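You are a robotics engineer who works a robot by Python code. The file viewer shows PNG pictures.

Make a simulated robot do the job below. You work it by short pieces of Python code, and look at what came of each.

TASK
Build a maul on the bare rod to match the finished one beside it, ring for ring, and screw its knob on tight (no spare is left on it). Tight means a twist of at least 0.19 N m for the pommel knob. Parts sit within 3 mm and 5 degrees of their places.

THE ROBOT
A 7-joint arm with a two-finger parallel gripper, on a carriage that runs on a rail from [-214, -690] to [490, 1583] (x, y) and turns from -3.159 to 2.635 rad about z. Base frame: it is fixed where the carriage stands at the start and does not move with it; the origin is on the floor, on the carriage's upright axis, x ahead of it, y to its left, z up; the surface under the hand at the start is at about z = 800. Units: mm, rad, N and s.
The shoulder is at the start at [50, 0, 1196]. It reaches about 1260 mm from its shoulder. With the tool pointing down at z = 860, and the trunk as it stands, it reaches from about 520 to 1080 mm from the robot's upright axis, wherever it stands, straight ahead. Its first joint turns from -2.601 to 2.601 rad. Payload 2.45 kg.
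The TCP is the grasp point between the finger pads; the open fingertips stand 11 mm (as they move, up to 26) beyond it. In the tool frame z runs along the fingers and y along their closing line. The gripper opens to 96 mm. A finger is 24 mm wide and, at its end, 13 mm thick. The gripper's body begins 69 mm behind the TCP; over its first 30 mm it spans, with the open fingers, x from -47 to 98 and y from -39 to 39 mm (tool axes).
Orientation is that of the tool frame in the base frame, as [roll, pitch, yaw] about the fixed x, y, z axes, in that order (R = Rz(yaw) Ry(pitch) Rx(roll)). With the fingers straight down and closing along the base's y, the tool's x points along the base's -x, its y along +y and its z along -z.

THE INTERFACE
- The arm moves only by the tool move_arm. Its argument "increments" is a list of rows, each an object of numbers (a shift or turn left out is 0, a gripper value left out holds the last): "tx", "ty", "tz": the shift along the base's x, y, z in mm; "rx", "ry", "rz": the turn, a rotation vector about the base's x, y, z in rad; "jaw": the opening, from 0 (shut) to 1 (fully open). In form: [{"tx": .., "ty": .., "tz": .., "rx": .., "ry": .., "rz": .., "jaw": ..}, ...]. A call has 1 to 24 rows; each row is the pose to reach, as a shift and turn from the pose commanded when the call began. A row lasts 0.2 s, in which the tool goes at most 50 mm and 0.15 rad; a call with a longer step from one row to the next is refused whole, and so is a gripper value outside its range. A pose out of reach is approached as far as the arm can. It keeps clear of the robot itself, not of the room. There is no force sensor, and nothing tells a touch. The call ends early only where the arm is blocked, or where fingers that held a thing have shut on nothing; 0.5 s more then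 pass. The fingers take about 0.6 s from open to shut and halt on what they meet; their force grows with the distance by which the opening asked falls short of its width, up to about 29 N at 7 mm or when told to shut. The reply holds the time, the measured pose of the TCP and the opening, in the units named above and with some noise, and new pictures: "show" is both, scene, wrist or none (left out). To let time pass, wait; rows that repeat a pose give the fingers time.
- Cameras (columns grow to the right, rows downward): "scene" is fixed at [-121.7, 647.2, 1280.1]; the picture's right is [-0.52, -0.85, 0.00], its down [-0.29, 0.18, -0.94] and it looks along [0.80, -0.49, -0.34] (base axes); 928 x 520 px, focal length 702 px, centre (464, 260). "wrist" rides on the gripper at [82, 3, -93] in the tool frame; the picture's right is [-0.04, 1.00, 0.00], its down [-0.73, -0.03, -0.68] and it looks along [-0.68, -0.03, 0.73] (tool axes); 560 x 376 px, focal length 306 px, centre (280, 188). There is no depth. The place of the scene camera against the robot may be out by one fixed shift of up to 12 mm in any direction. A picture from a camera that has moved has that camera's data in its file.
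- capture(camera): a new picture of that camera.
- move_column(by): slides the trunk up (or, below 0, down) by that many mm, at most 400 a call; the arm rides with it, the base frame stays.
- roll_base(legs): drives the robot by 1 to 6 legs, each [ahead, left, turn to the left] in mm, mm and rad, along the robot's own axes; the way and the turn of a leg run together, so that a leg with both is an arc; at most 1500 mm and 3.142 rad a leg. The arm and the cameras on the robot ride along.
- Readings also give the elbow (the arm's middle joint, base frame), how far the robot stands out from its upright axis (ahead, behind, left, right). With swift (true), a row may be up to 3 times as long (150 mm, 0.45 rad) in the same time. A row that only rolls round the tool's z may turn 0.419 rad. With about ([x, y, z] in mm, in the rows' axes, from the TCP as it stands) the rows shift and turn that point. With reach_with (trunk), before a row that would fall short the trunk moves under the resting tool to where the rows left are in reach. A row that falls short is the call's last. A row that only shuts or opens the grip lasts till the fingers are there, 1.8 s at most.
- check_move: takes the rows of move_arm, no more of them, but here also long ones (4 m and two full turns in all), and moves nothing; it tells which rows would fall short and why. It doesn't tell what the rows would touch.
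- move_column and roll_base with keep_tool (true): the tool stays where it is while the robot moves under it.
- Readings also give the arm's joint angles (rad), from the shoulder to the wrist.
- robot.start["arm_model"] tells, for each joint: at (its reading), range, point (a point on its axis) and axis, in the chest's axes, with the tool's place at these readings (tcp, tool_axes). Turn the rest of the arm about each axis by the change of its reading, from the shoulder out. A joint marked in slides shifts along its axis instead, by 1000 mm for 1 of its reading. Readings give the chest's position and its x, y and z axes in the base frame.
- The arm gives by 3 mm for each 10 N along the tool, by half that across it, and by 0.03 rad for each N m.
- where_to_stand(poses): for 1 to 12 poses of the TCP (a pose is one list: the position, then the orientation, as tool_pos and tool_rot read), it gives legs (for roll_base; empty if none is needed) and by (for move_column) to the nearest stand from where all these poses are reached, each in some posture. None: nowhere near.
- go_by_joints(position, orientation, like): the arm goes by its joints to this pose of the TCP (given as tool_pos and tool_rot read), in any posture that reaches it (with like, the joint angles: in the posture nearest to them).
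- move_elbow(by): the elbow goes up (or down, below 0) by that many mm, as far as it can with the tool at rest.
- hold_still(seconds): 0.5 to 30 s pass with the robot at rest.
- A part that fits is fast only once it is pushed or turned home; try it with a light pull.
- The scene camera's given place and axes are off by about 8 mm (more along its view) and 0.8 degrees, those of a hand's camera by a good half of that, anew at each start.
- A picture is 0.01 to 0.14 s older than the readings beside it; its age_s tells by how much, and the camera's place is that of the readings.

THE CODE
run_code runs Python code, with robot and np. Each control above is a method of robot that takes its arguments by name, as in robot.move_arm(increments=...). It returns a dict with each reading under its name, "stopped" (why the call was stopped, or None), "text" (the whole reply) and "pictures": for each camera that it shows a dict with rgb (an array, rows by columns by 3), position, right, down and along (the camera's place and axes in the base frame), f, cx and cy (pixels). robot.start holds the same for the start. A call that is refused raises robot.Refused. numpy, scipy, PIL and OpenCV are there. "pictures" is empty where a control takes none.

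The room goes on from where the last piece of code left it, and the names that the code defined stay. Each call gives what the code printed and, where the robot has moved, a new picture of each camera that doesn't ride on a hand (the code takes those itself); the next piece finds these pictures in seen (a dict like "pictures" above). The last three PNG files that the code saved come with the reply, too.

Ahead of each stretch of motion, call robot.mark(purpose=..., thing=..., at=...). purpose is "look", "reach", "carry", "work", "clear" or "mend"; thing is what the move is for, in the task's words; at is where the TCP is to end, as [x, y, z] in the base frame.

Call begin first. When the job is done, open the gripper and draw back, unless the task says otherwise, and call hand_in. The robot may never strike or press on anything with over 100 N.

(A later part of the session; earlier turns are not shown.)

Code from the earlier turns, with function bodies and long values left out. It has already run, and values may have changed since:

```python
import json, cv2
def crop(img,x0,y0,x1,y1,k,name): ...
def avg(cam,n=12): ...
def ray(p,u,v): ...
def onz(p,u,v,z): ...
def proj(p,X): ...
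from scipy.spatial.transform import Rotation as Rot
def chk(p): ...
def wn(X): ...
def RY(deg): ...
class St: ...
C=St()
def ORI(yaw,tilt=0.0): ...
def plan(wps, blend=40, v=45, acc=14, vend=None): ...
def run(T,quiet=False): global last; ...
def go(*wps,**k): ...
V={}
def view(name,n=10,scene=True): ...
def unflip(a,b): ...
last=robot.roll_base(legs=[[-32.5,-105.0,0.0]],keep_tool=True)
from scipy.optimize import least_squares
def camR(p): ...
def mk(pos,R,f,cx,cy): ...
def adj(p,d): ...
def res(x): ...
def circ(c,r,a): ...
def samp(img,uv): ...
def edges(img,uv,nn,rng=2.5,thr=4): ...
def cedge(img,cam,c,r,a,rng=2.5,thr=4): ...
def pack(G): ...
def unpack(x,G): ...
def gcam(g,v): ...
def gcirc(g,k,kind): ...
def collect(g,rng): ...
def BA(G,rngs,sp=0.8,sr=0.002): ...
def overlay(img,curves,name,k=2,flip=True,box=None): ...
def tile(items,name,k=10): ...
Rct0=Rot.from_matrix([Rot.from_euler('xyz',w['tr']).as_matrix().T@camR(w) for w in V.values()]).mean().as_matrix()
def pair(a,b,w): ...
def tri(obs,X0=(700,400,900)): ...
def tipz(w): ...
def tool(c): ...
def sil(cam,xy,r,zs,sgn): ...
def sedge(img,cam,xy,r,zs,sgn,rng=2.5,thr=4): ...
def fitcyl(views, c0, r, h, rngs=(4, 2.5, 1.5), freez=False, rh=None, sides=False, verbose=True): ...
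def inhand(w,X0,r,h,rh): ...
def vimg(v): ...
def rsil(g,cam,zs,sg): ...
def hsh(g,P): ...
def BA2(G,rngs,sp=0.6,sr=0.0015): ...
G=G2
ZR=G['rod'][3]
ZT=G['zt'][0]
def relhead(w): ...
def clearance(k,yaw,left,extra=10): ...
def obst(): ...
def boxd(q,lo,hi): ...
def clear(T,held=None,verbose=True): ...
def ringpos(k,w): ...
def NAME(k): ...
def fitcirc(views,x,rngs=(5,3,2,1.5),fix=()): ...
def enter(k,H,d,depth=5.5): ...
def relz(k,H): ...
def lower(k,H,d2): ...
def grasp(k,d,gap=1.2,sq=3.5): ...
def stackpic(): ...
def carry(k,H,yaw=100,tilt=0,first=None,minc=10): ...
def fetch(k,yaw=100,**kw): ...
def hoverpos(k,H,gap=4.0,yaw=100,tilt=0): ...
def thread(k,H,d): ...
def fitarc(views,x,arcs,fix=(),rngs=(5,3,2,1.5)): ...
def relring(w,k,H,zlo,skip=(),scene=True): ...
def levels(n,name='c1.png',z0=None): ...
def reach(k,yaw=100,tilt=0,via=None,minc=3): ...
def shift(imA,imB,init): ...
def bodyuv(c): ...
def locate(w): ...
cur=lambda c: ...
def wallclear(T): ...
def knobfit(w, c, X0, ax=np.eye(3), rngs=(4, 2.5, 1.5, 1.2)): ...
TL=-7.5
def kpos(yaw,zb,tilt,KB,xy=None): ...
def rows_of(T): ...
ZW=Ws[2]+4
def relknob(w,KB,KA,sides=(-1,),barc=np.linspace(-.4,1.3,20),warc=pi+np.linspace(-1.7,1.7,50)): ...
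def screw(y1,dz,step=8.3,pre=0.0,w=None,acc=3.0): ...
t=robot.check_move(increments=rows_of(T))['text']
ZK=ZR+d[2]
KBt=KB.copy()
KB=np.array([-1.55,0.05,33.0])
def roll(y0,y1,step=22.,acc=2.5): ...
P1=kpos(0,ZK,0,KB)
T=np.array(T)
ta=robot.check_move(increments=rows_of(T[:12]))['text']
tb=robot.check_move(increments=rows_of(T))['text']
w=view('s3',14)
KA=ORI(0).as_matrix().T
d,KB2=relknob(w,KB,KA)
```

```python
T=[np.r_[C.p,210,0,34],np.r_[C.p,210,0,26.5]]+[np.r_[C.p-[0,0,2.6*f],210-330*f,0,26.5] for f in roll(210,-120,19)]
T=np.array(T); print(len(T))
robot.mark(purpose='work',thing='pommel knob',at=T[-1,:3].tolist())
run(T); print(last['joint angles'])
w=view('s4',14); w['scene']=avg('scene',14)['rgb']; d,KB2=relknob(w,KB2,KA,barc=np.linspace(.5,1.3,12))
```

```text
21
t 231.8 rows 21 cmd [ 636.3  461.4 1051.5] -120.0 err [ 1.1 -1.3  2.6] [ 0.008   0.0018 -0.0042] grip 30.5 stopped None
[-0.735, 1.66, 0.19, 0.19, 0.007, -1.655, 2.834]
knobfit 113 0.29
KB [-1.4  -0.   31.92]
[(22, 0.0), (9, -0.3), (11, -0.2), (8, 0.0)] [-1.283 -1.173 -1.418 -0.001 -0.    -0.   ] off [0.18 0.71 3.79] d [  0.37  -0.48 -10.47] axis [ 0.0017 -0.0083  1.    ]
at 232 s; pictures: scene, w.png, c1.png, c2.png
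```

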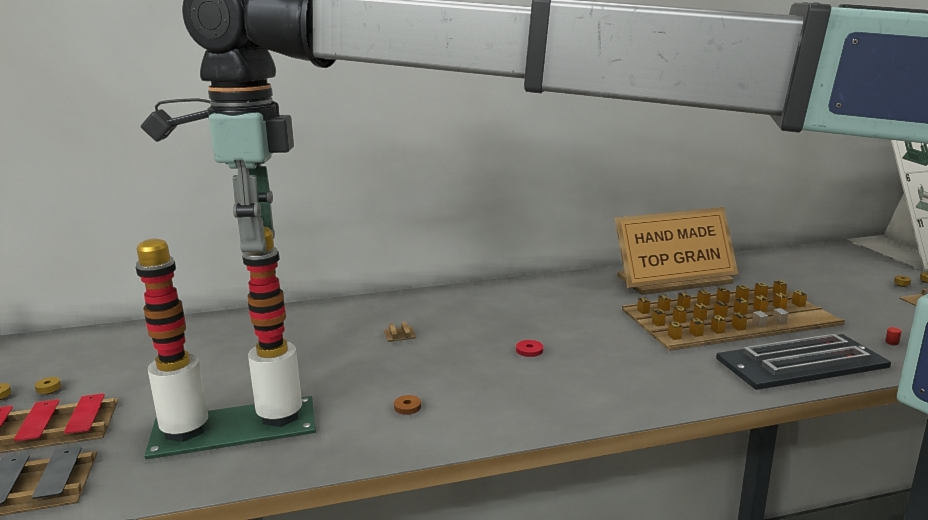

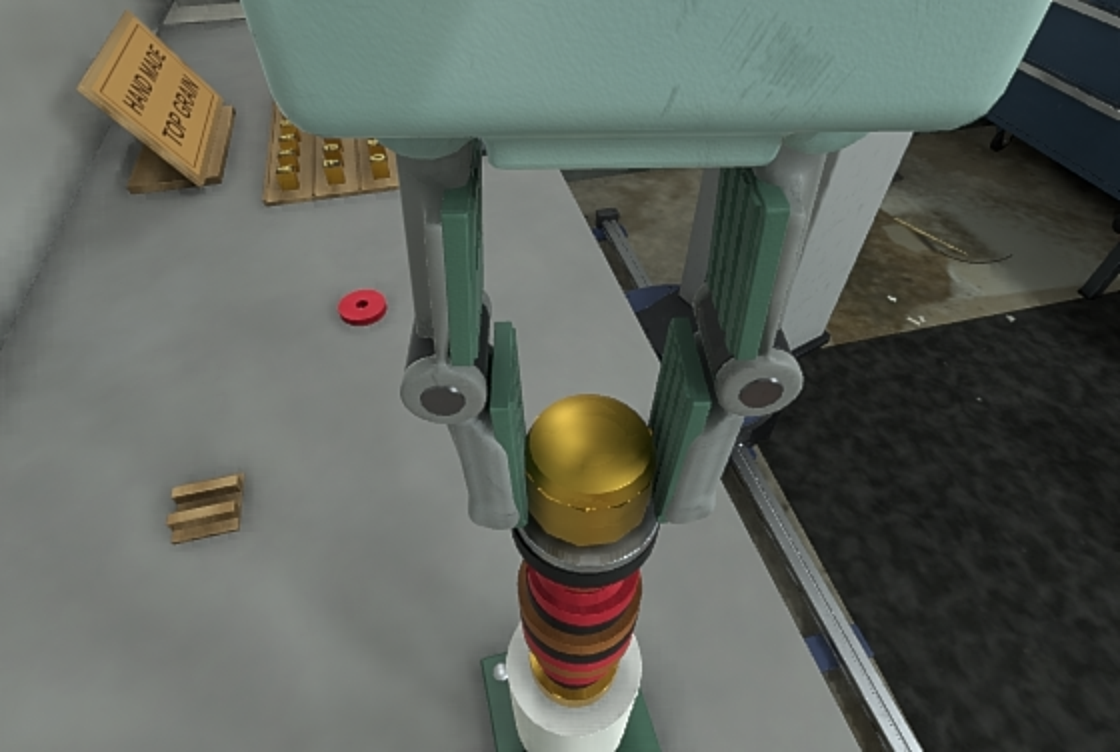

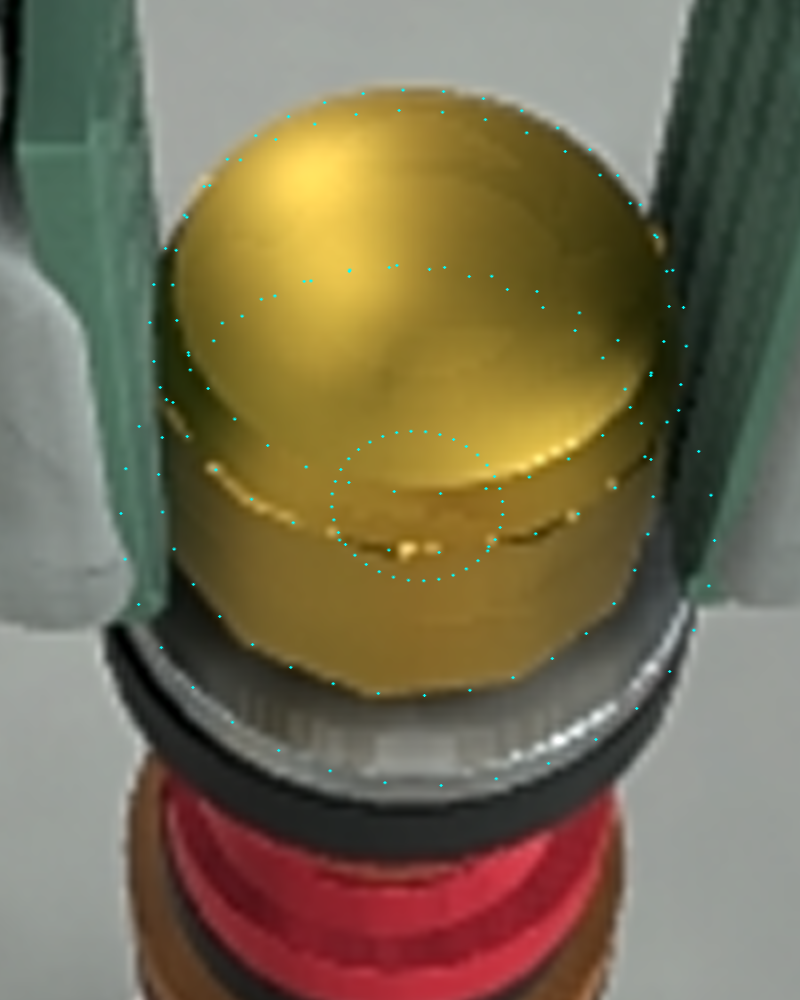

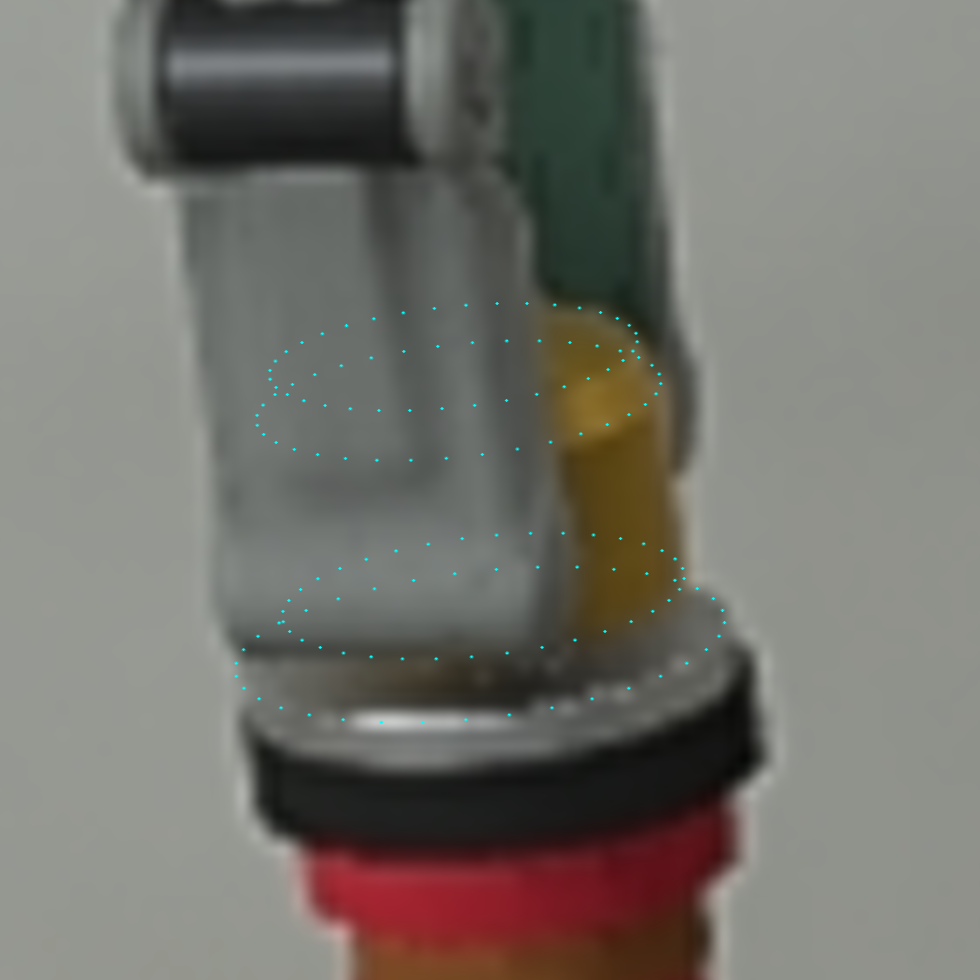

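```python
def rewind(y1=210,dz=0):
    y0=C.yaw; T=np.array([np.r_[C.p,y0,0,42]]+[np.r_[C.p+[0,0,dz*f],y0+(y1-y0)*f,0,42] for f in roll(y0,y1)])
    robot.mark(purpose='work',thing='pommel knob',at=T[-1,:3].tolist()); run(T)
rewind(210,1.0)
w=view('s5',14); w['scene']=avg('scene',14)['rgb']; d,KB2=relknob(w,KB2,KA); print('gap',ZR+d[2]-ZW)
```

```text
t 236.4 rows 18 cmd [ 636.3  461.4 1052.5] 210.0 err [ 1.  -1.3  1.8] [ 0.0035 -0.0049 -0.0026] grip 41.4 stopped None
knobfit 112 0.21
KB [-1.09 -0.11 31.77]
[(39, 0.0), (13, -1.4), (19, -0.8), (16, -1.4)] [-2.851 -0.572 -0.404 -0.001 -0.    -0.   ] off [-0.04  1.01  2.51] d [  0.1    0.31 -10.6 ] axis [-0.0058 -0.      1.    ]
gap 3.6398678586301685
at 236 s; pictures: scene, w.png, c1.png, c2.png
```

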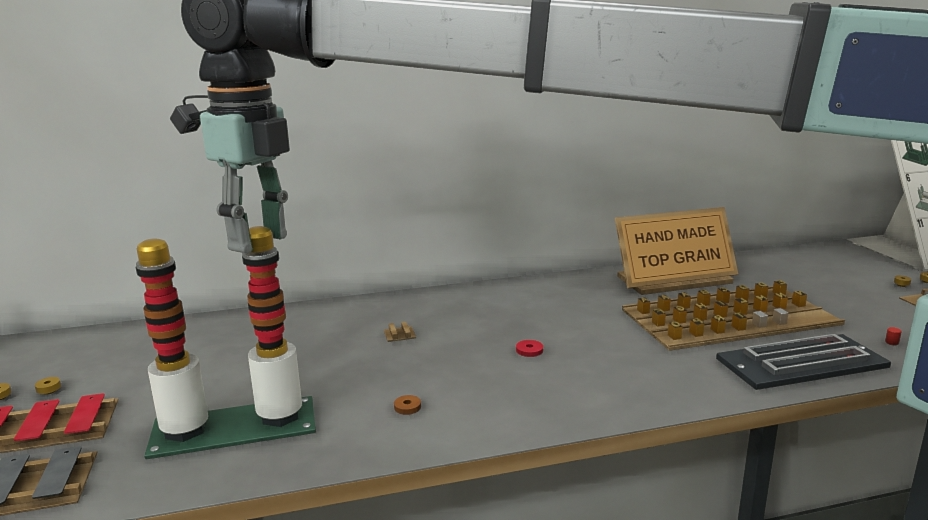

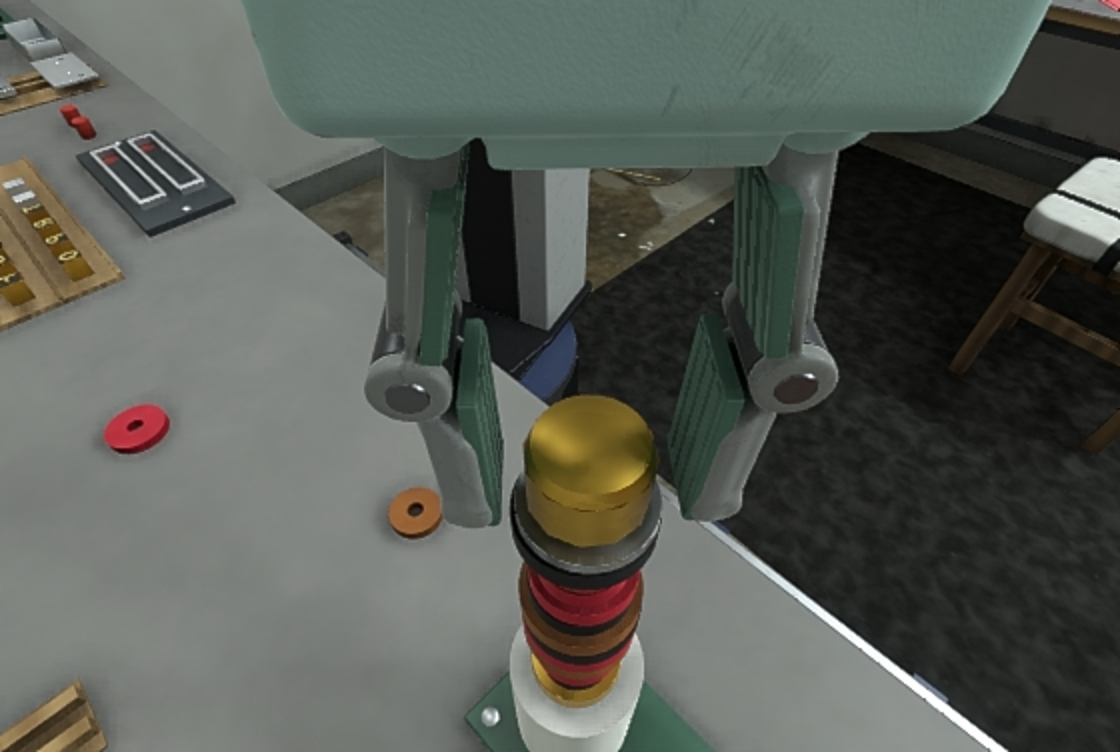

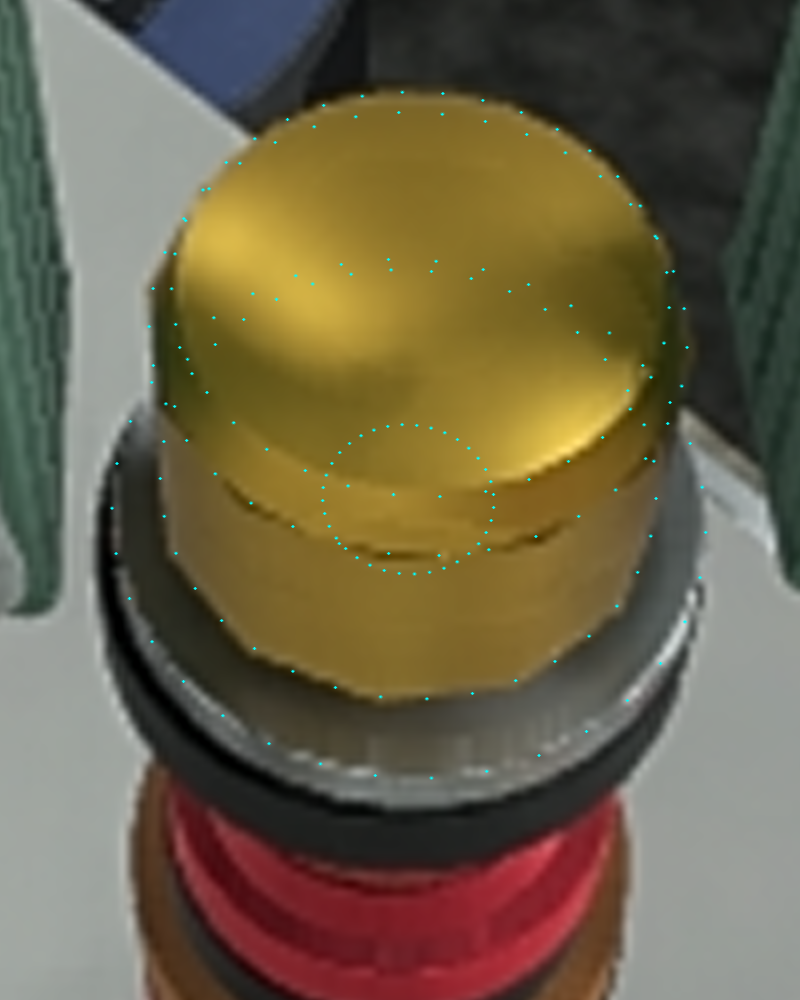

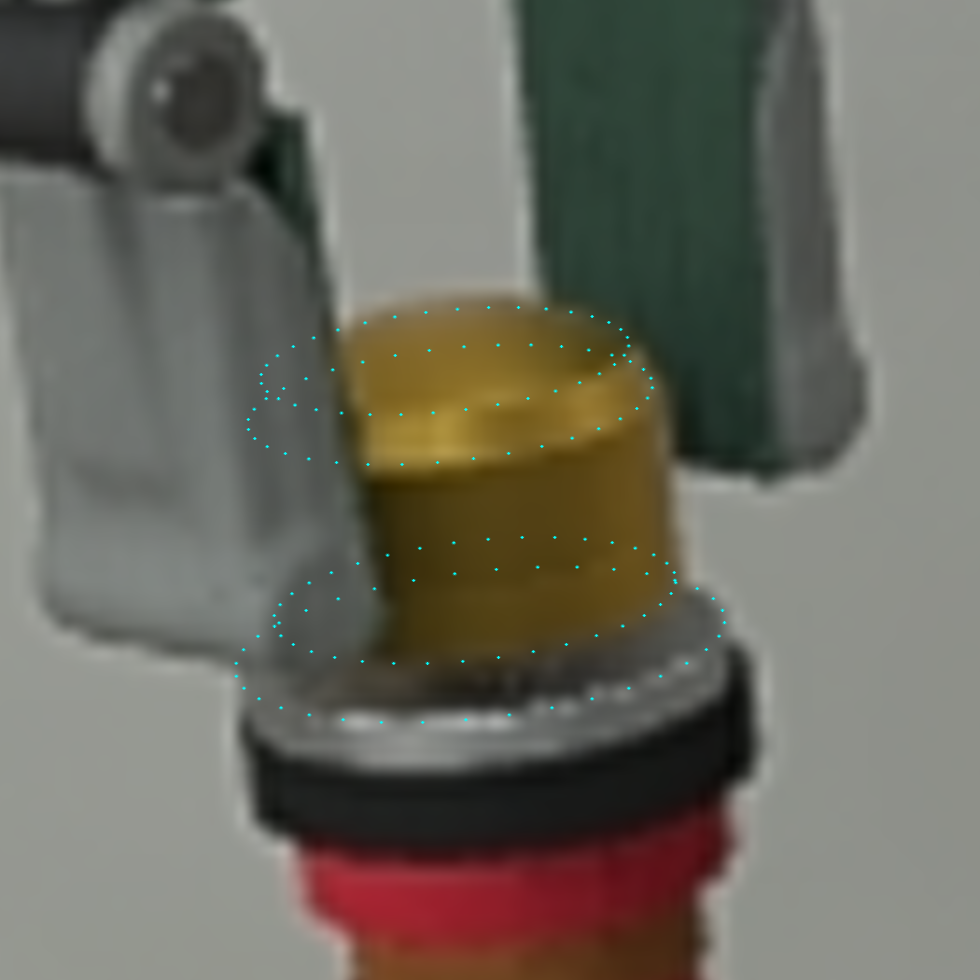

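```python
def stroke(y1=-120,wg=24.5,step=19,close=True):
    y0=C.yaw; dz=1.5*(y0-y1)/360
    T=np.array(([np.r_[C.p,y0,0,34],np.r_[C.p,y0,0,wg]] if close else [])+[np.r_[C.p-[0,0,dz*f],y0+(y1-y0)*f,0,wg] for f in roll(y0,y1,step)])
    robot.mark(purpose='work',thing='pommel knob',at=T[-1,:3].tolist()); run(T)
stroke(); w=view('s6',10,False); tile([(w['rgb'][::-1,::-1]*1.2,(243,186,343,311))],'c3.png',8)
assert (Rot.from_euler('xyz',last['tool_rot'])*ORI(C.yaw).inv()).as_rotvec()[2]<0.002
rewind(210,0.3)
w=view('s7',14); w['scene']=avg('scene',14)['rgb']; d,KB2=relknob(w,KB2,KA); print('gap',ZR+d[2]-ZW)
tile([(V['s6']['rgb'][::-1,::-1]*1.2,(243,186,343,311))],'c3.png',8)
```

```text
t 241.5 rows 21 cmd [ 636.3  461.4 1051.1] -120.0 err [ 0.4 -1.5  0.9] [ 0.003  -0.0048 -0.0032] grip 32.1 stopped None
t 245.8 rows 18 cmd [ 636.3  461.4 1051.4] 210.0 err [ 1.3 -0.5  0.4] [-0.0008 -0.0039 -0.0046] grip 41.9 stopped None
knobfit 113 0.2
KB [-1.52 -0.41 31.55]
[(38, 0.2), (13, -1.4), (16, -0.8), (16, -1.9)] [-2.155 -0.021  0.279 -0.001 -0.    -0.   ] off [0.54 0.91 1.88] d [  0.1    0.26 -12.07] axis [-0.0041  0.0001  1.    ]
gap 2.166296416848695
at 246 s; pictures: scene, c1.png, c2.png, c3.png
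```

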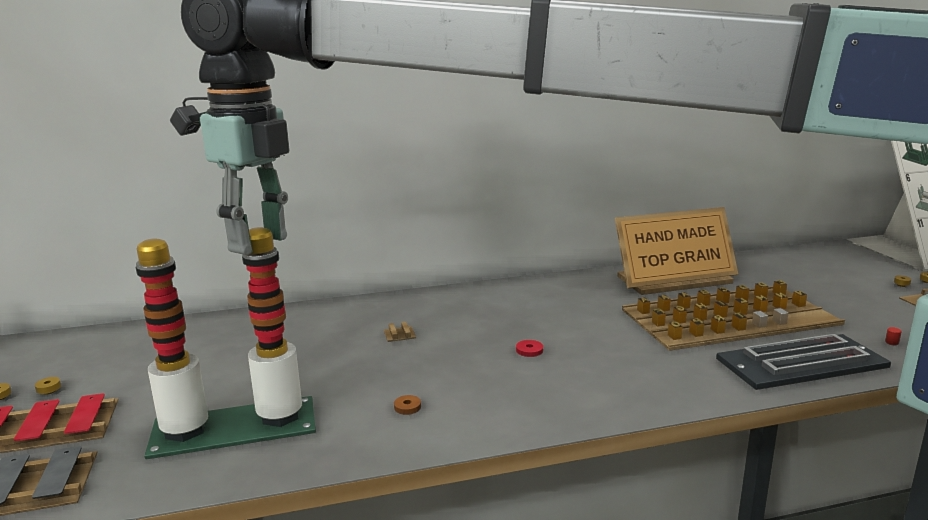

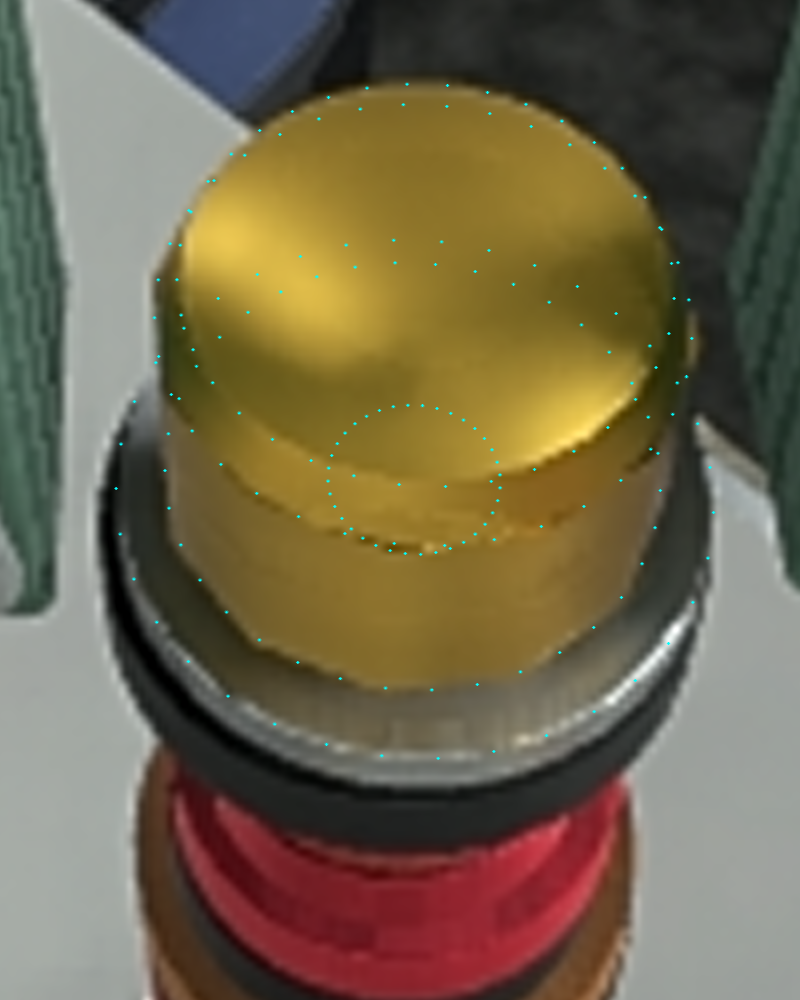

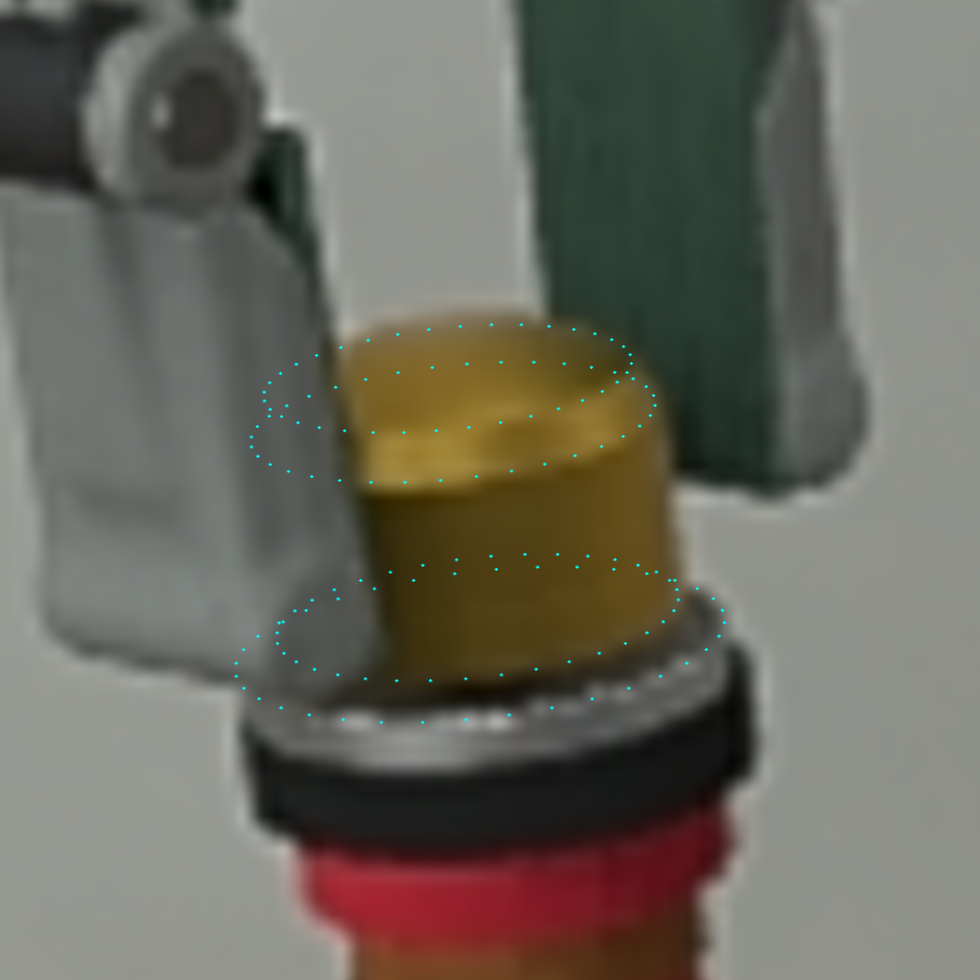

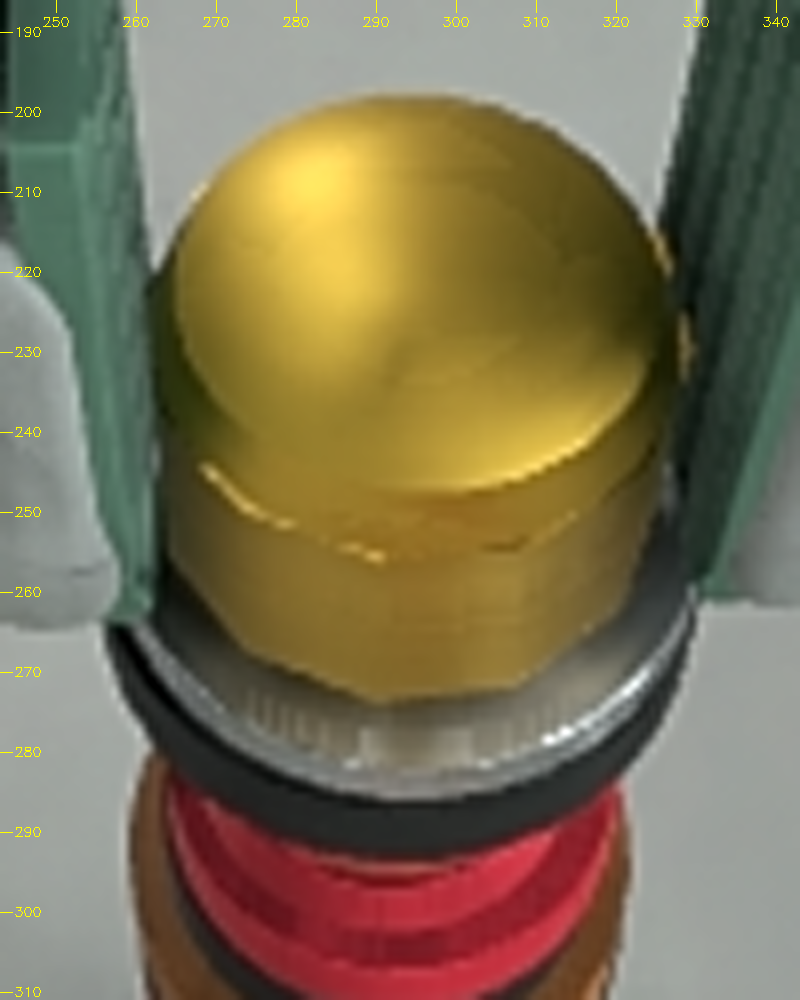

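```python
stroke(); w=view('s8',10,False)
assert (Rot.from_euler('xyz',last['tool_rot'])*ORI(C.yaw).inv()).as_rotvec()[2]<0.002
rewind(210,1.2)
w=view('s9',14); w['scene']=avg('scene',14)['rgb']; d,KB2=relknob(w,KB2,KA); print('gap',ZR+d[2]-ZW)
tile([(V['s8']['rgb'][::-1,::-1]*1.2,(243,186,343,311))],'c3.png',8)
```

```text
t 250.9 rows 21 cmd [ 636.3  461.4 1050. ] -120.0 err [-0.3 -0.6  1.6] [ 0.0004 -0.0032 -0.0032] grip 31.4 stopped None
t 255.4 rows 18 cmd [ 636.3  461.4 1051.2] 210.0 err [-0.4 -1.3  0.8] [-0.0003 -0.0048 -0.0026] grip 41.6 stopped None
knobfit 113 0.23
KB [-1.03  0.3  32.7 ]
[(36, -0.1), (11, 0.3), (20, 0.2), (1, 2.2)] [-3.322 -0.723  1.808 -0.001 -0.     0.   ] off [-0.76  0.92  0.26] d [ -0.44  -0.16 -15.01] axis [-0.0036  0.002   1.    ]
gap -0.7780016818692275
at 255 s; pictures: scene, c1.png, c2.png, c3.png
```

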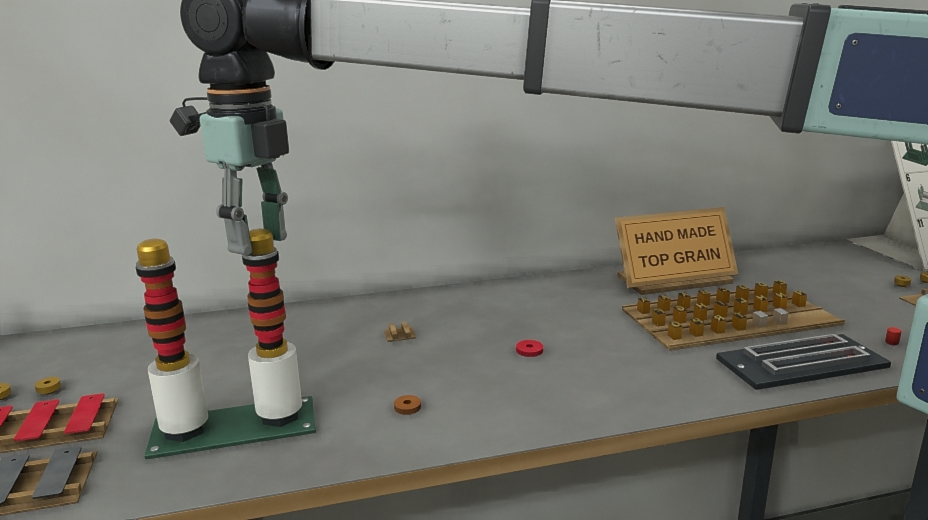

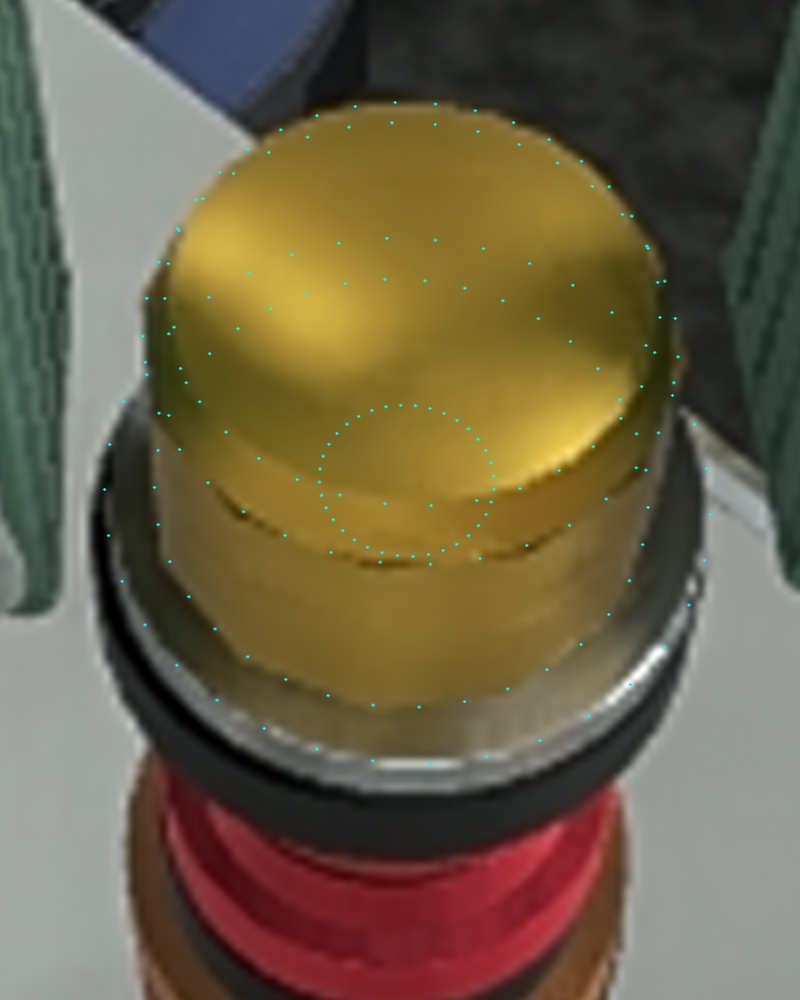

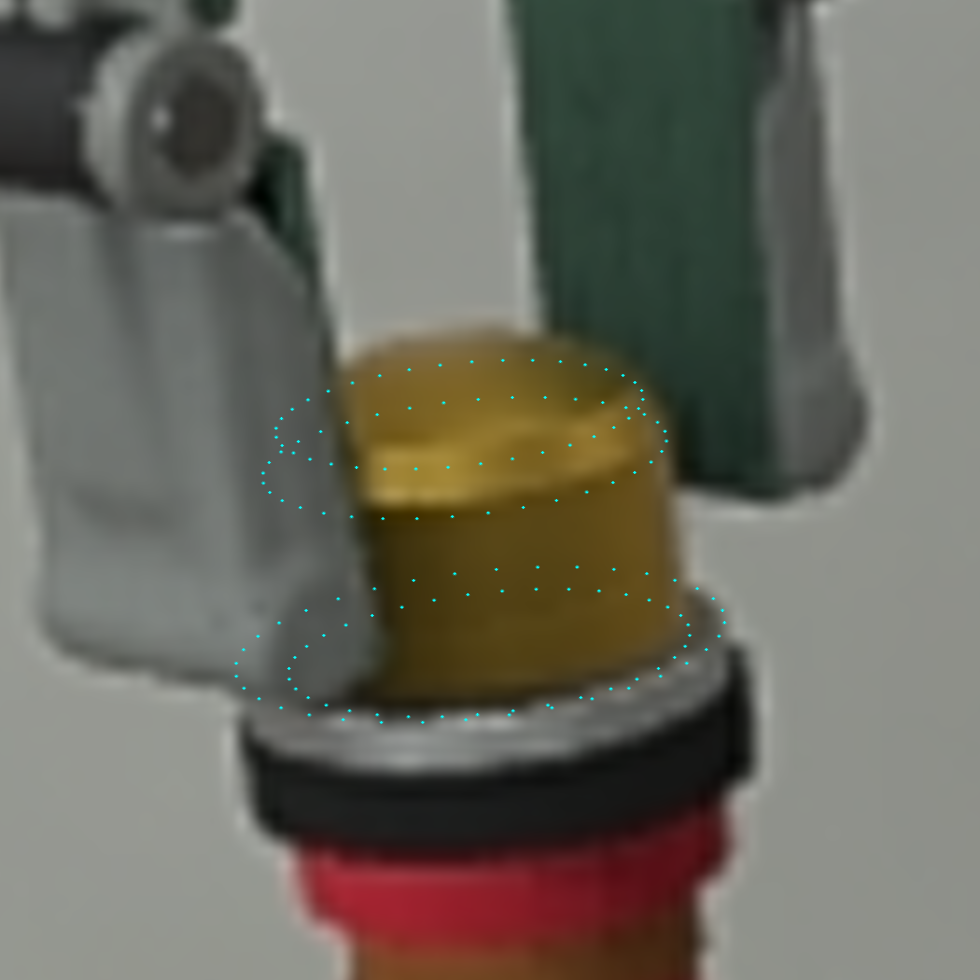

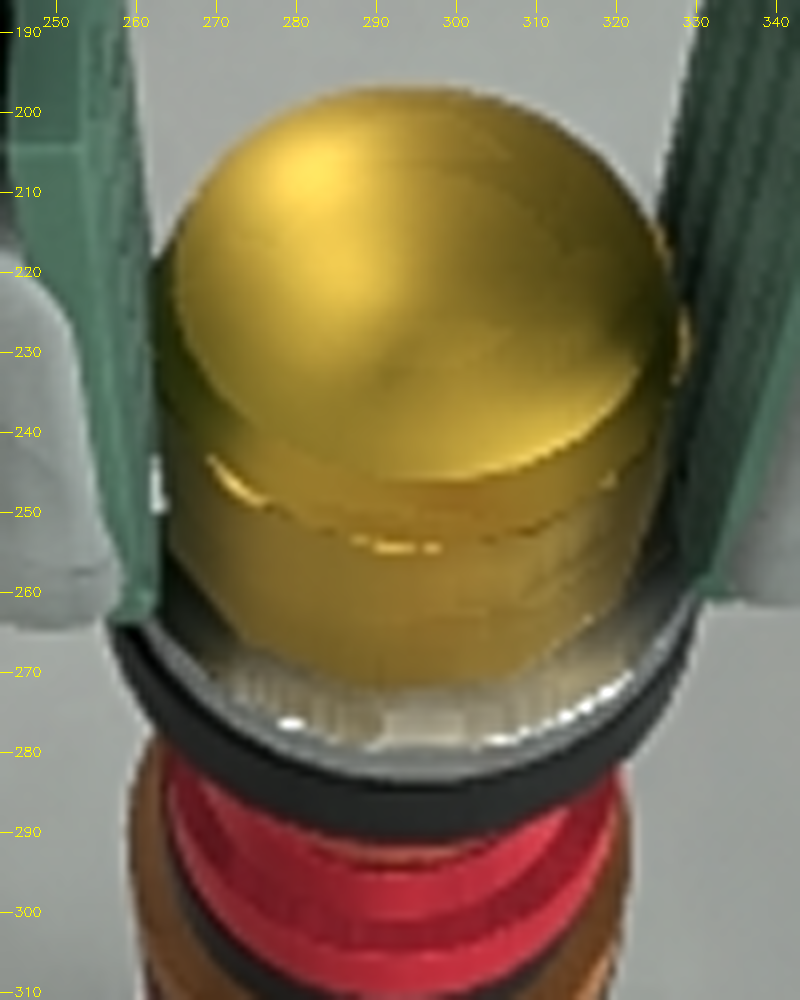

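```python
def lag():
    e=(Rot.from_euler('xyz',last['tool_rot'])*ORI(C.yaw).inv()).as_rotvec()[2]
    c=robot.capture(camera='wrist')['pictures']['wrist']; e2=(Rot.from_matrix(camR(c)@Rct0.T)*ORI(C.yaw).inv()).as_rotvec()[2]
    j=last['joint angles']; print('yaw',C.yaw,'lag',round(e,4),round(e2,4),'j',round(-j[0]-j[6]-np.radians(C.yaw),4),'~Nm',round((e+0.003)/0.03,2)); return e
stroke(50,wg=22,step=16); lag(); w=view('t0',10)
tile([(w['rgb'][::-1,::-1]*1.2,(243,186,343,311))],'c3.png',8)
```

```text
t 259.5 rows 14 cmd [ 636.3  461.4 1050.6] 50.0 err [ 0.3 -1.6  0.2] [0.0004 0.0005 0.0039] grip 32.1 stopped None
yaw 50.0 lag 0.0039 0.0045 j 0.0023 ~Nm 0.23
at 260 s; pictures: scene, w.png, c3.png
```

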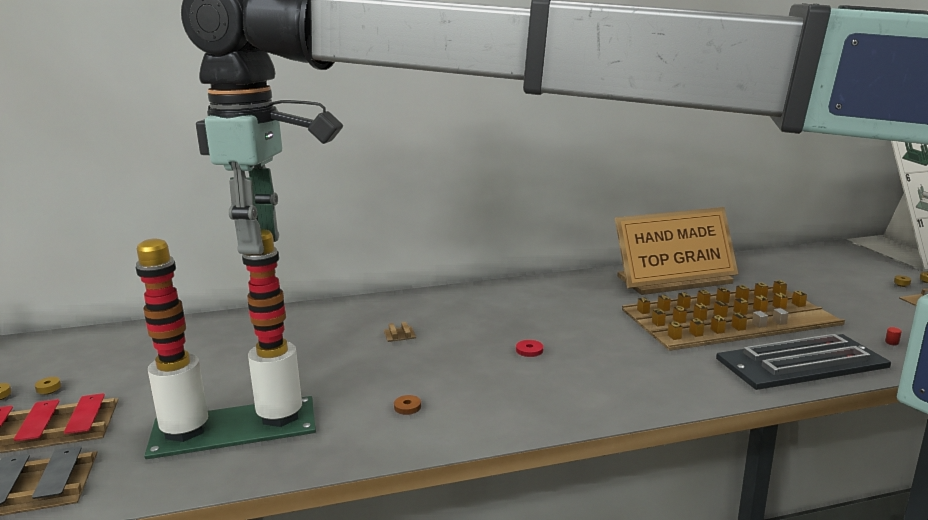

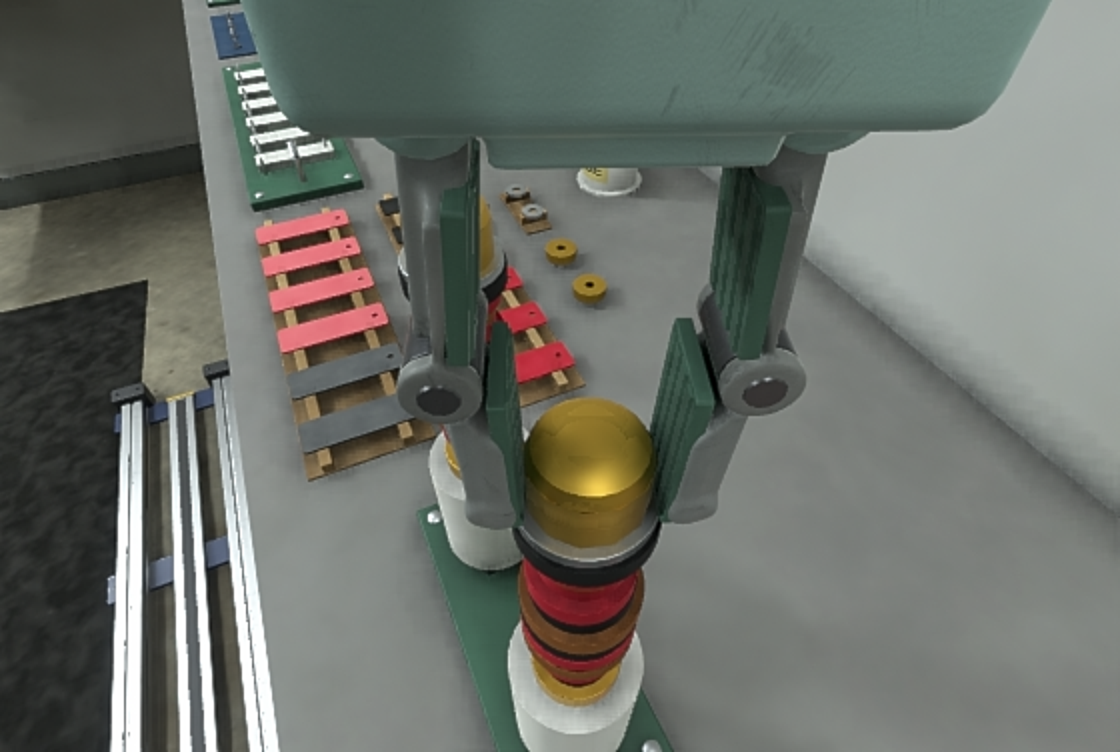

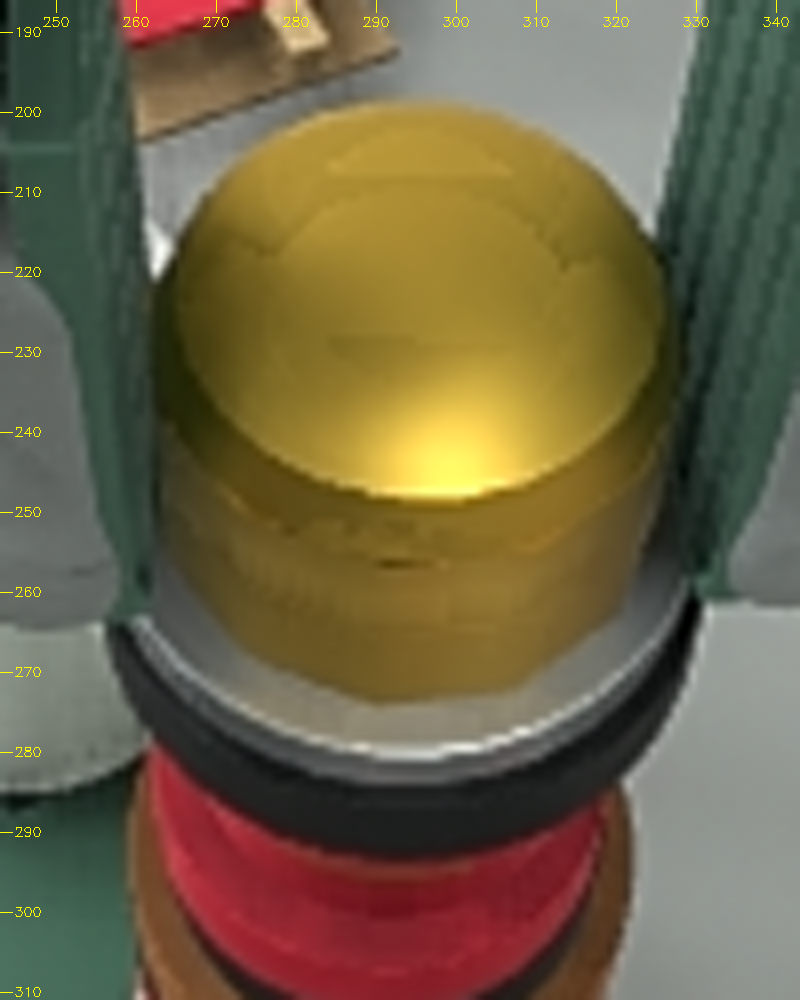

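```python
stroke(36,wg=22,step=5,close=False); lag(); w=view('t1',10)
tile([(V['t0']['rgb'][::-1,::-1]*1.2,(243,186,343,311)),(w['rgb'][::-1,::-1]*1.2,(243,186,343,311))],'c3.png',8)
```

```text
t 260.9 rows 5 cmd [ 636.3  461.4 1050.5] 36.0 err [ 1.2 -2.4 -0.1] [0.0005 0.0053 0.0043] grip 30.7 stopped None
yaw 36.0 lag 0.0043 0.0038 j 0.0027 ~Nm 0.24
at 261 s; pictures: scene, w.png, c3.png
```

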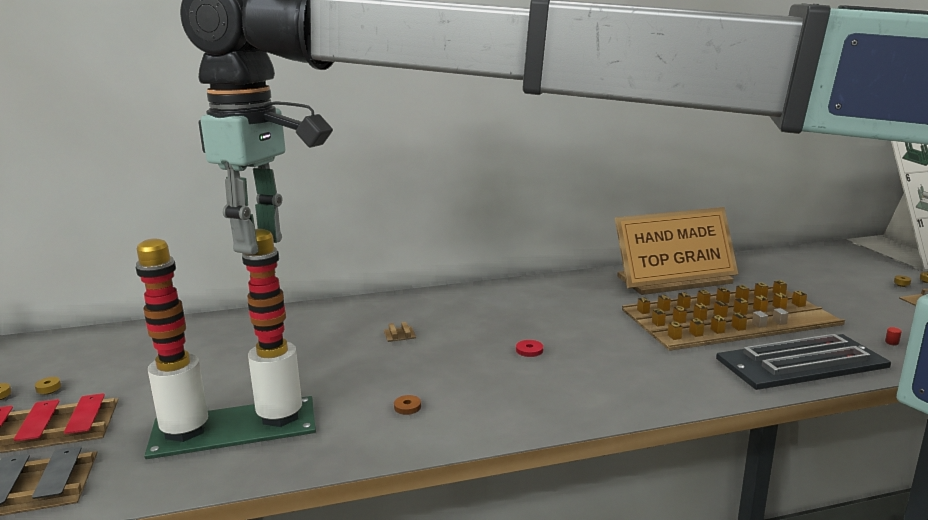

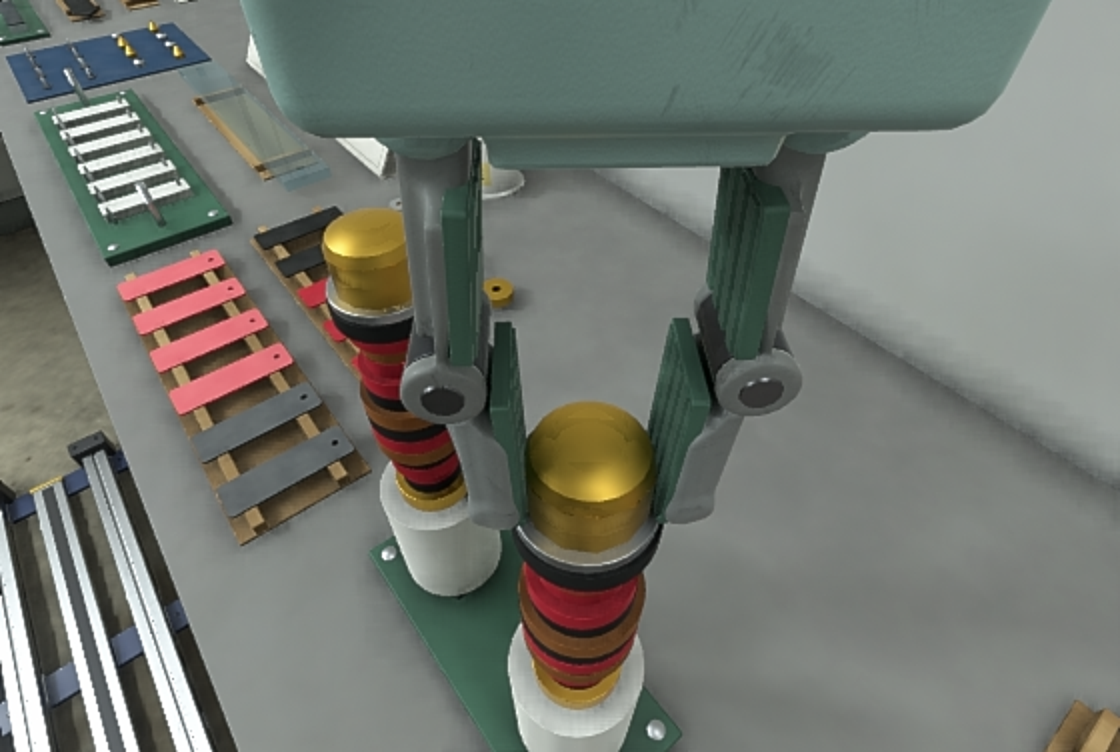

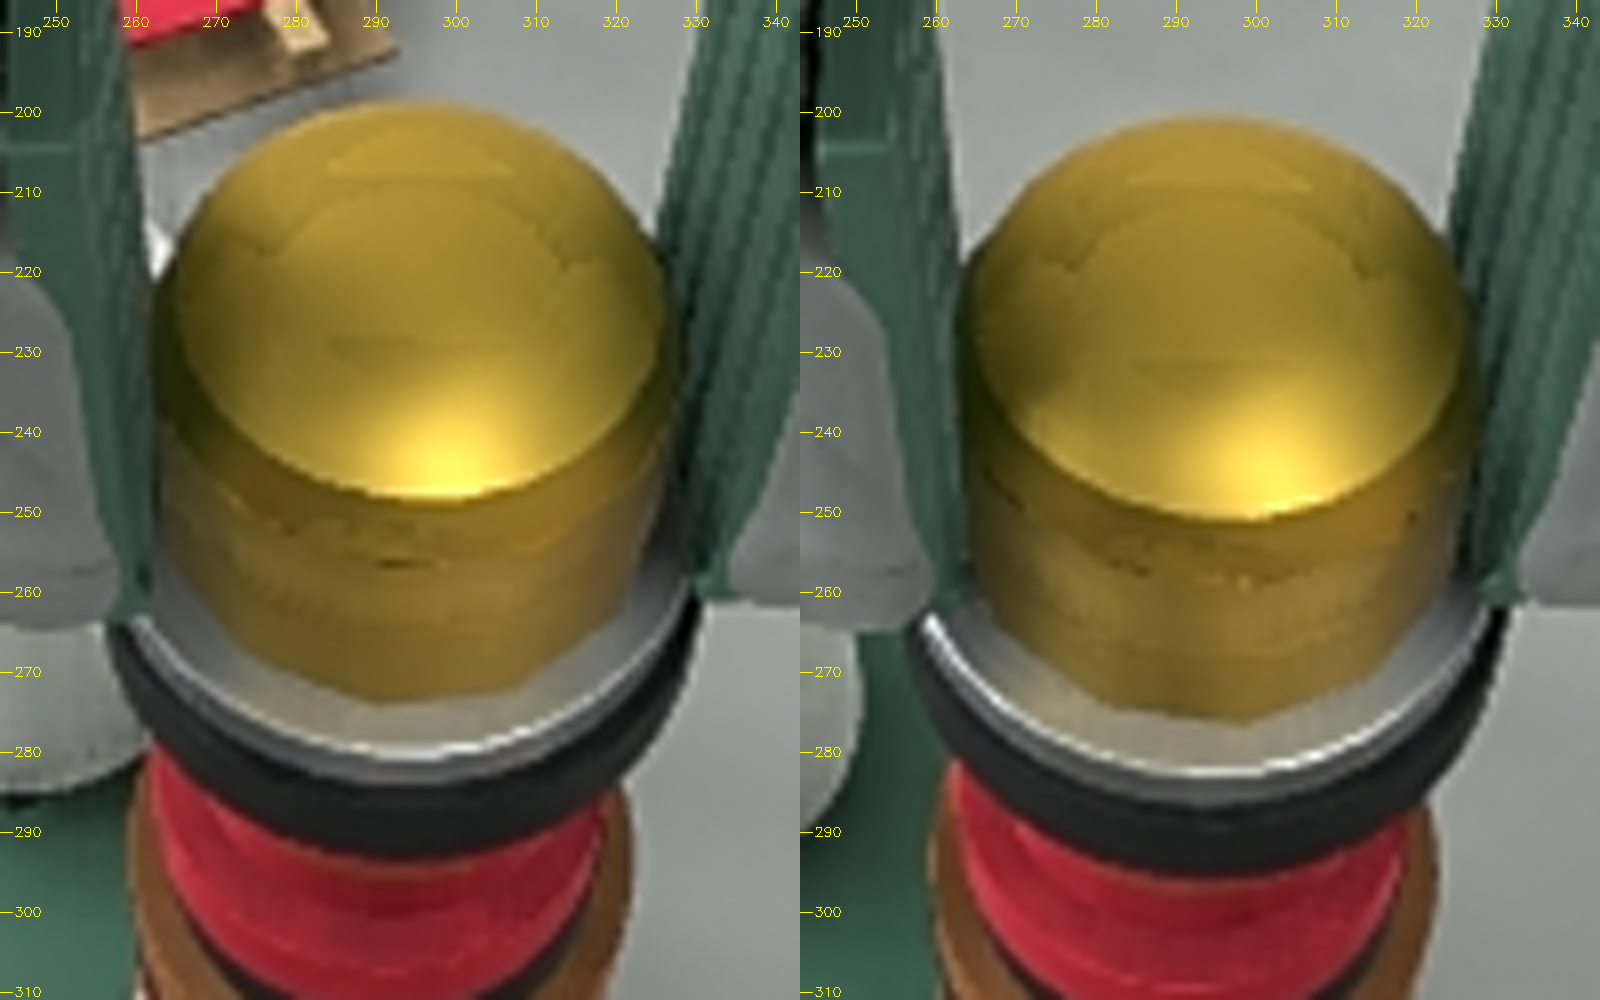

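```python
wa=view('t1b',20); ra=robot.capture(camera='wrist')
robot.mark(purpose='clear',thing='pommel knob',at=(C.p+[0,0,90]).tolist())
run(np.array([np.r_[C.p,C.yaw,0,50]])); lag(); wb=view('t2',20)
ga=cv2.cvtColor(wa['rgb'].astype(np.uint8),cv2.COLOR_RGB2GRAY); gb=cv2.cvtColor(np.clip(wb['rgb']*wa['rgb'][:,400:].mean()/wb['rgb'][:,400:].mean(),0,255).astype(np.uint8),cv2.COLOR_RGB2GRAY)
m=np.zeros((376,560),np.uint8); m[:,:118]=255; m[75:,:158]=255; m[330:,500:]=255; m[265:,180:195]=255; m[350:,322:345]=255; m=m[::-1,::-1].copy()
p0=cv2.goodFeaturesToTrack(ga,200,.02,4,mask=m); p1,st,_=cv2.calcOpticalFlowPyrLK(ga,gb,p0,None,winSize=(13,13),maxLevel=1)
p0=p0[st[:,0]>0,0]+.5; p1=p1[st[:,0]>0,0]+.5
ca=adj(wa,G['he']); P3=np.array([onz(ca,*q,ZT+10) for q in p0])
pa,Rta=tool(ca); Xa=knobfit(wa,ca,pa+Rta@[-1,0,33]); Xb=knobfit(wb,ca,pa+Rta@[-1,0,33]); print('knob shift',Xb-Xa)
def f(x):
    cb=adj(ca,x); return np.r_[((proj(cb,P3)-p1)/.15).ravel(),(camR(cb).T@(Xa-cb['position'])-camR(ca).T@(Xb-ca['position']))/.4]
so=least_squares(f,np.zeros(6),x_scale='jac',loss='soft_l1'); rv=camR(ca)@so.x[3:]
print(len(p0),'rot',rv.round(4),'shift',(camR(ca)@so.x[:3]).round(2),'twist Nm',round(-rv[2]/.03,3),np.median(abs(so.fun))*.15)
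tile([(wa['rgb'][::-1,::-1]*1.2,(243,186,343,311)),(wb['rgb'][::-1,::-1]*1.2,(243,186,343,311))],'c3.png',8)
```

```text
t 261.4 rows 1 cmd [ 636.3  461.4 1050.5] 36.0 err [ 1.2 -2.4 -0.1] [-0.0016  0.005  -0.0057] grip 49.7 stopped None
yaw 36.0 lag -0.0057 -0.005 j -0.0083 ~Nm -0.09
knobfit 105 0.26
knobfit 116 0.21
knob shift [-0.10274934  0.24606615 -0.04276944]
197 rot [-0.0004 -0.0017 -0.0099] shift [-0.76  0.76 -0.27] twist Nm 0.33 0.08741816568513627
at 261 s; pictures: scene, w.png, c3.png
```

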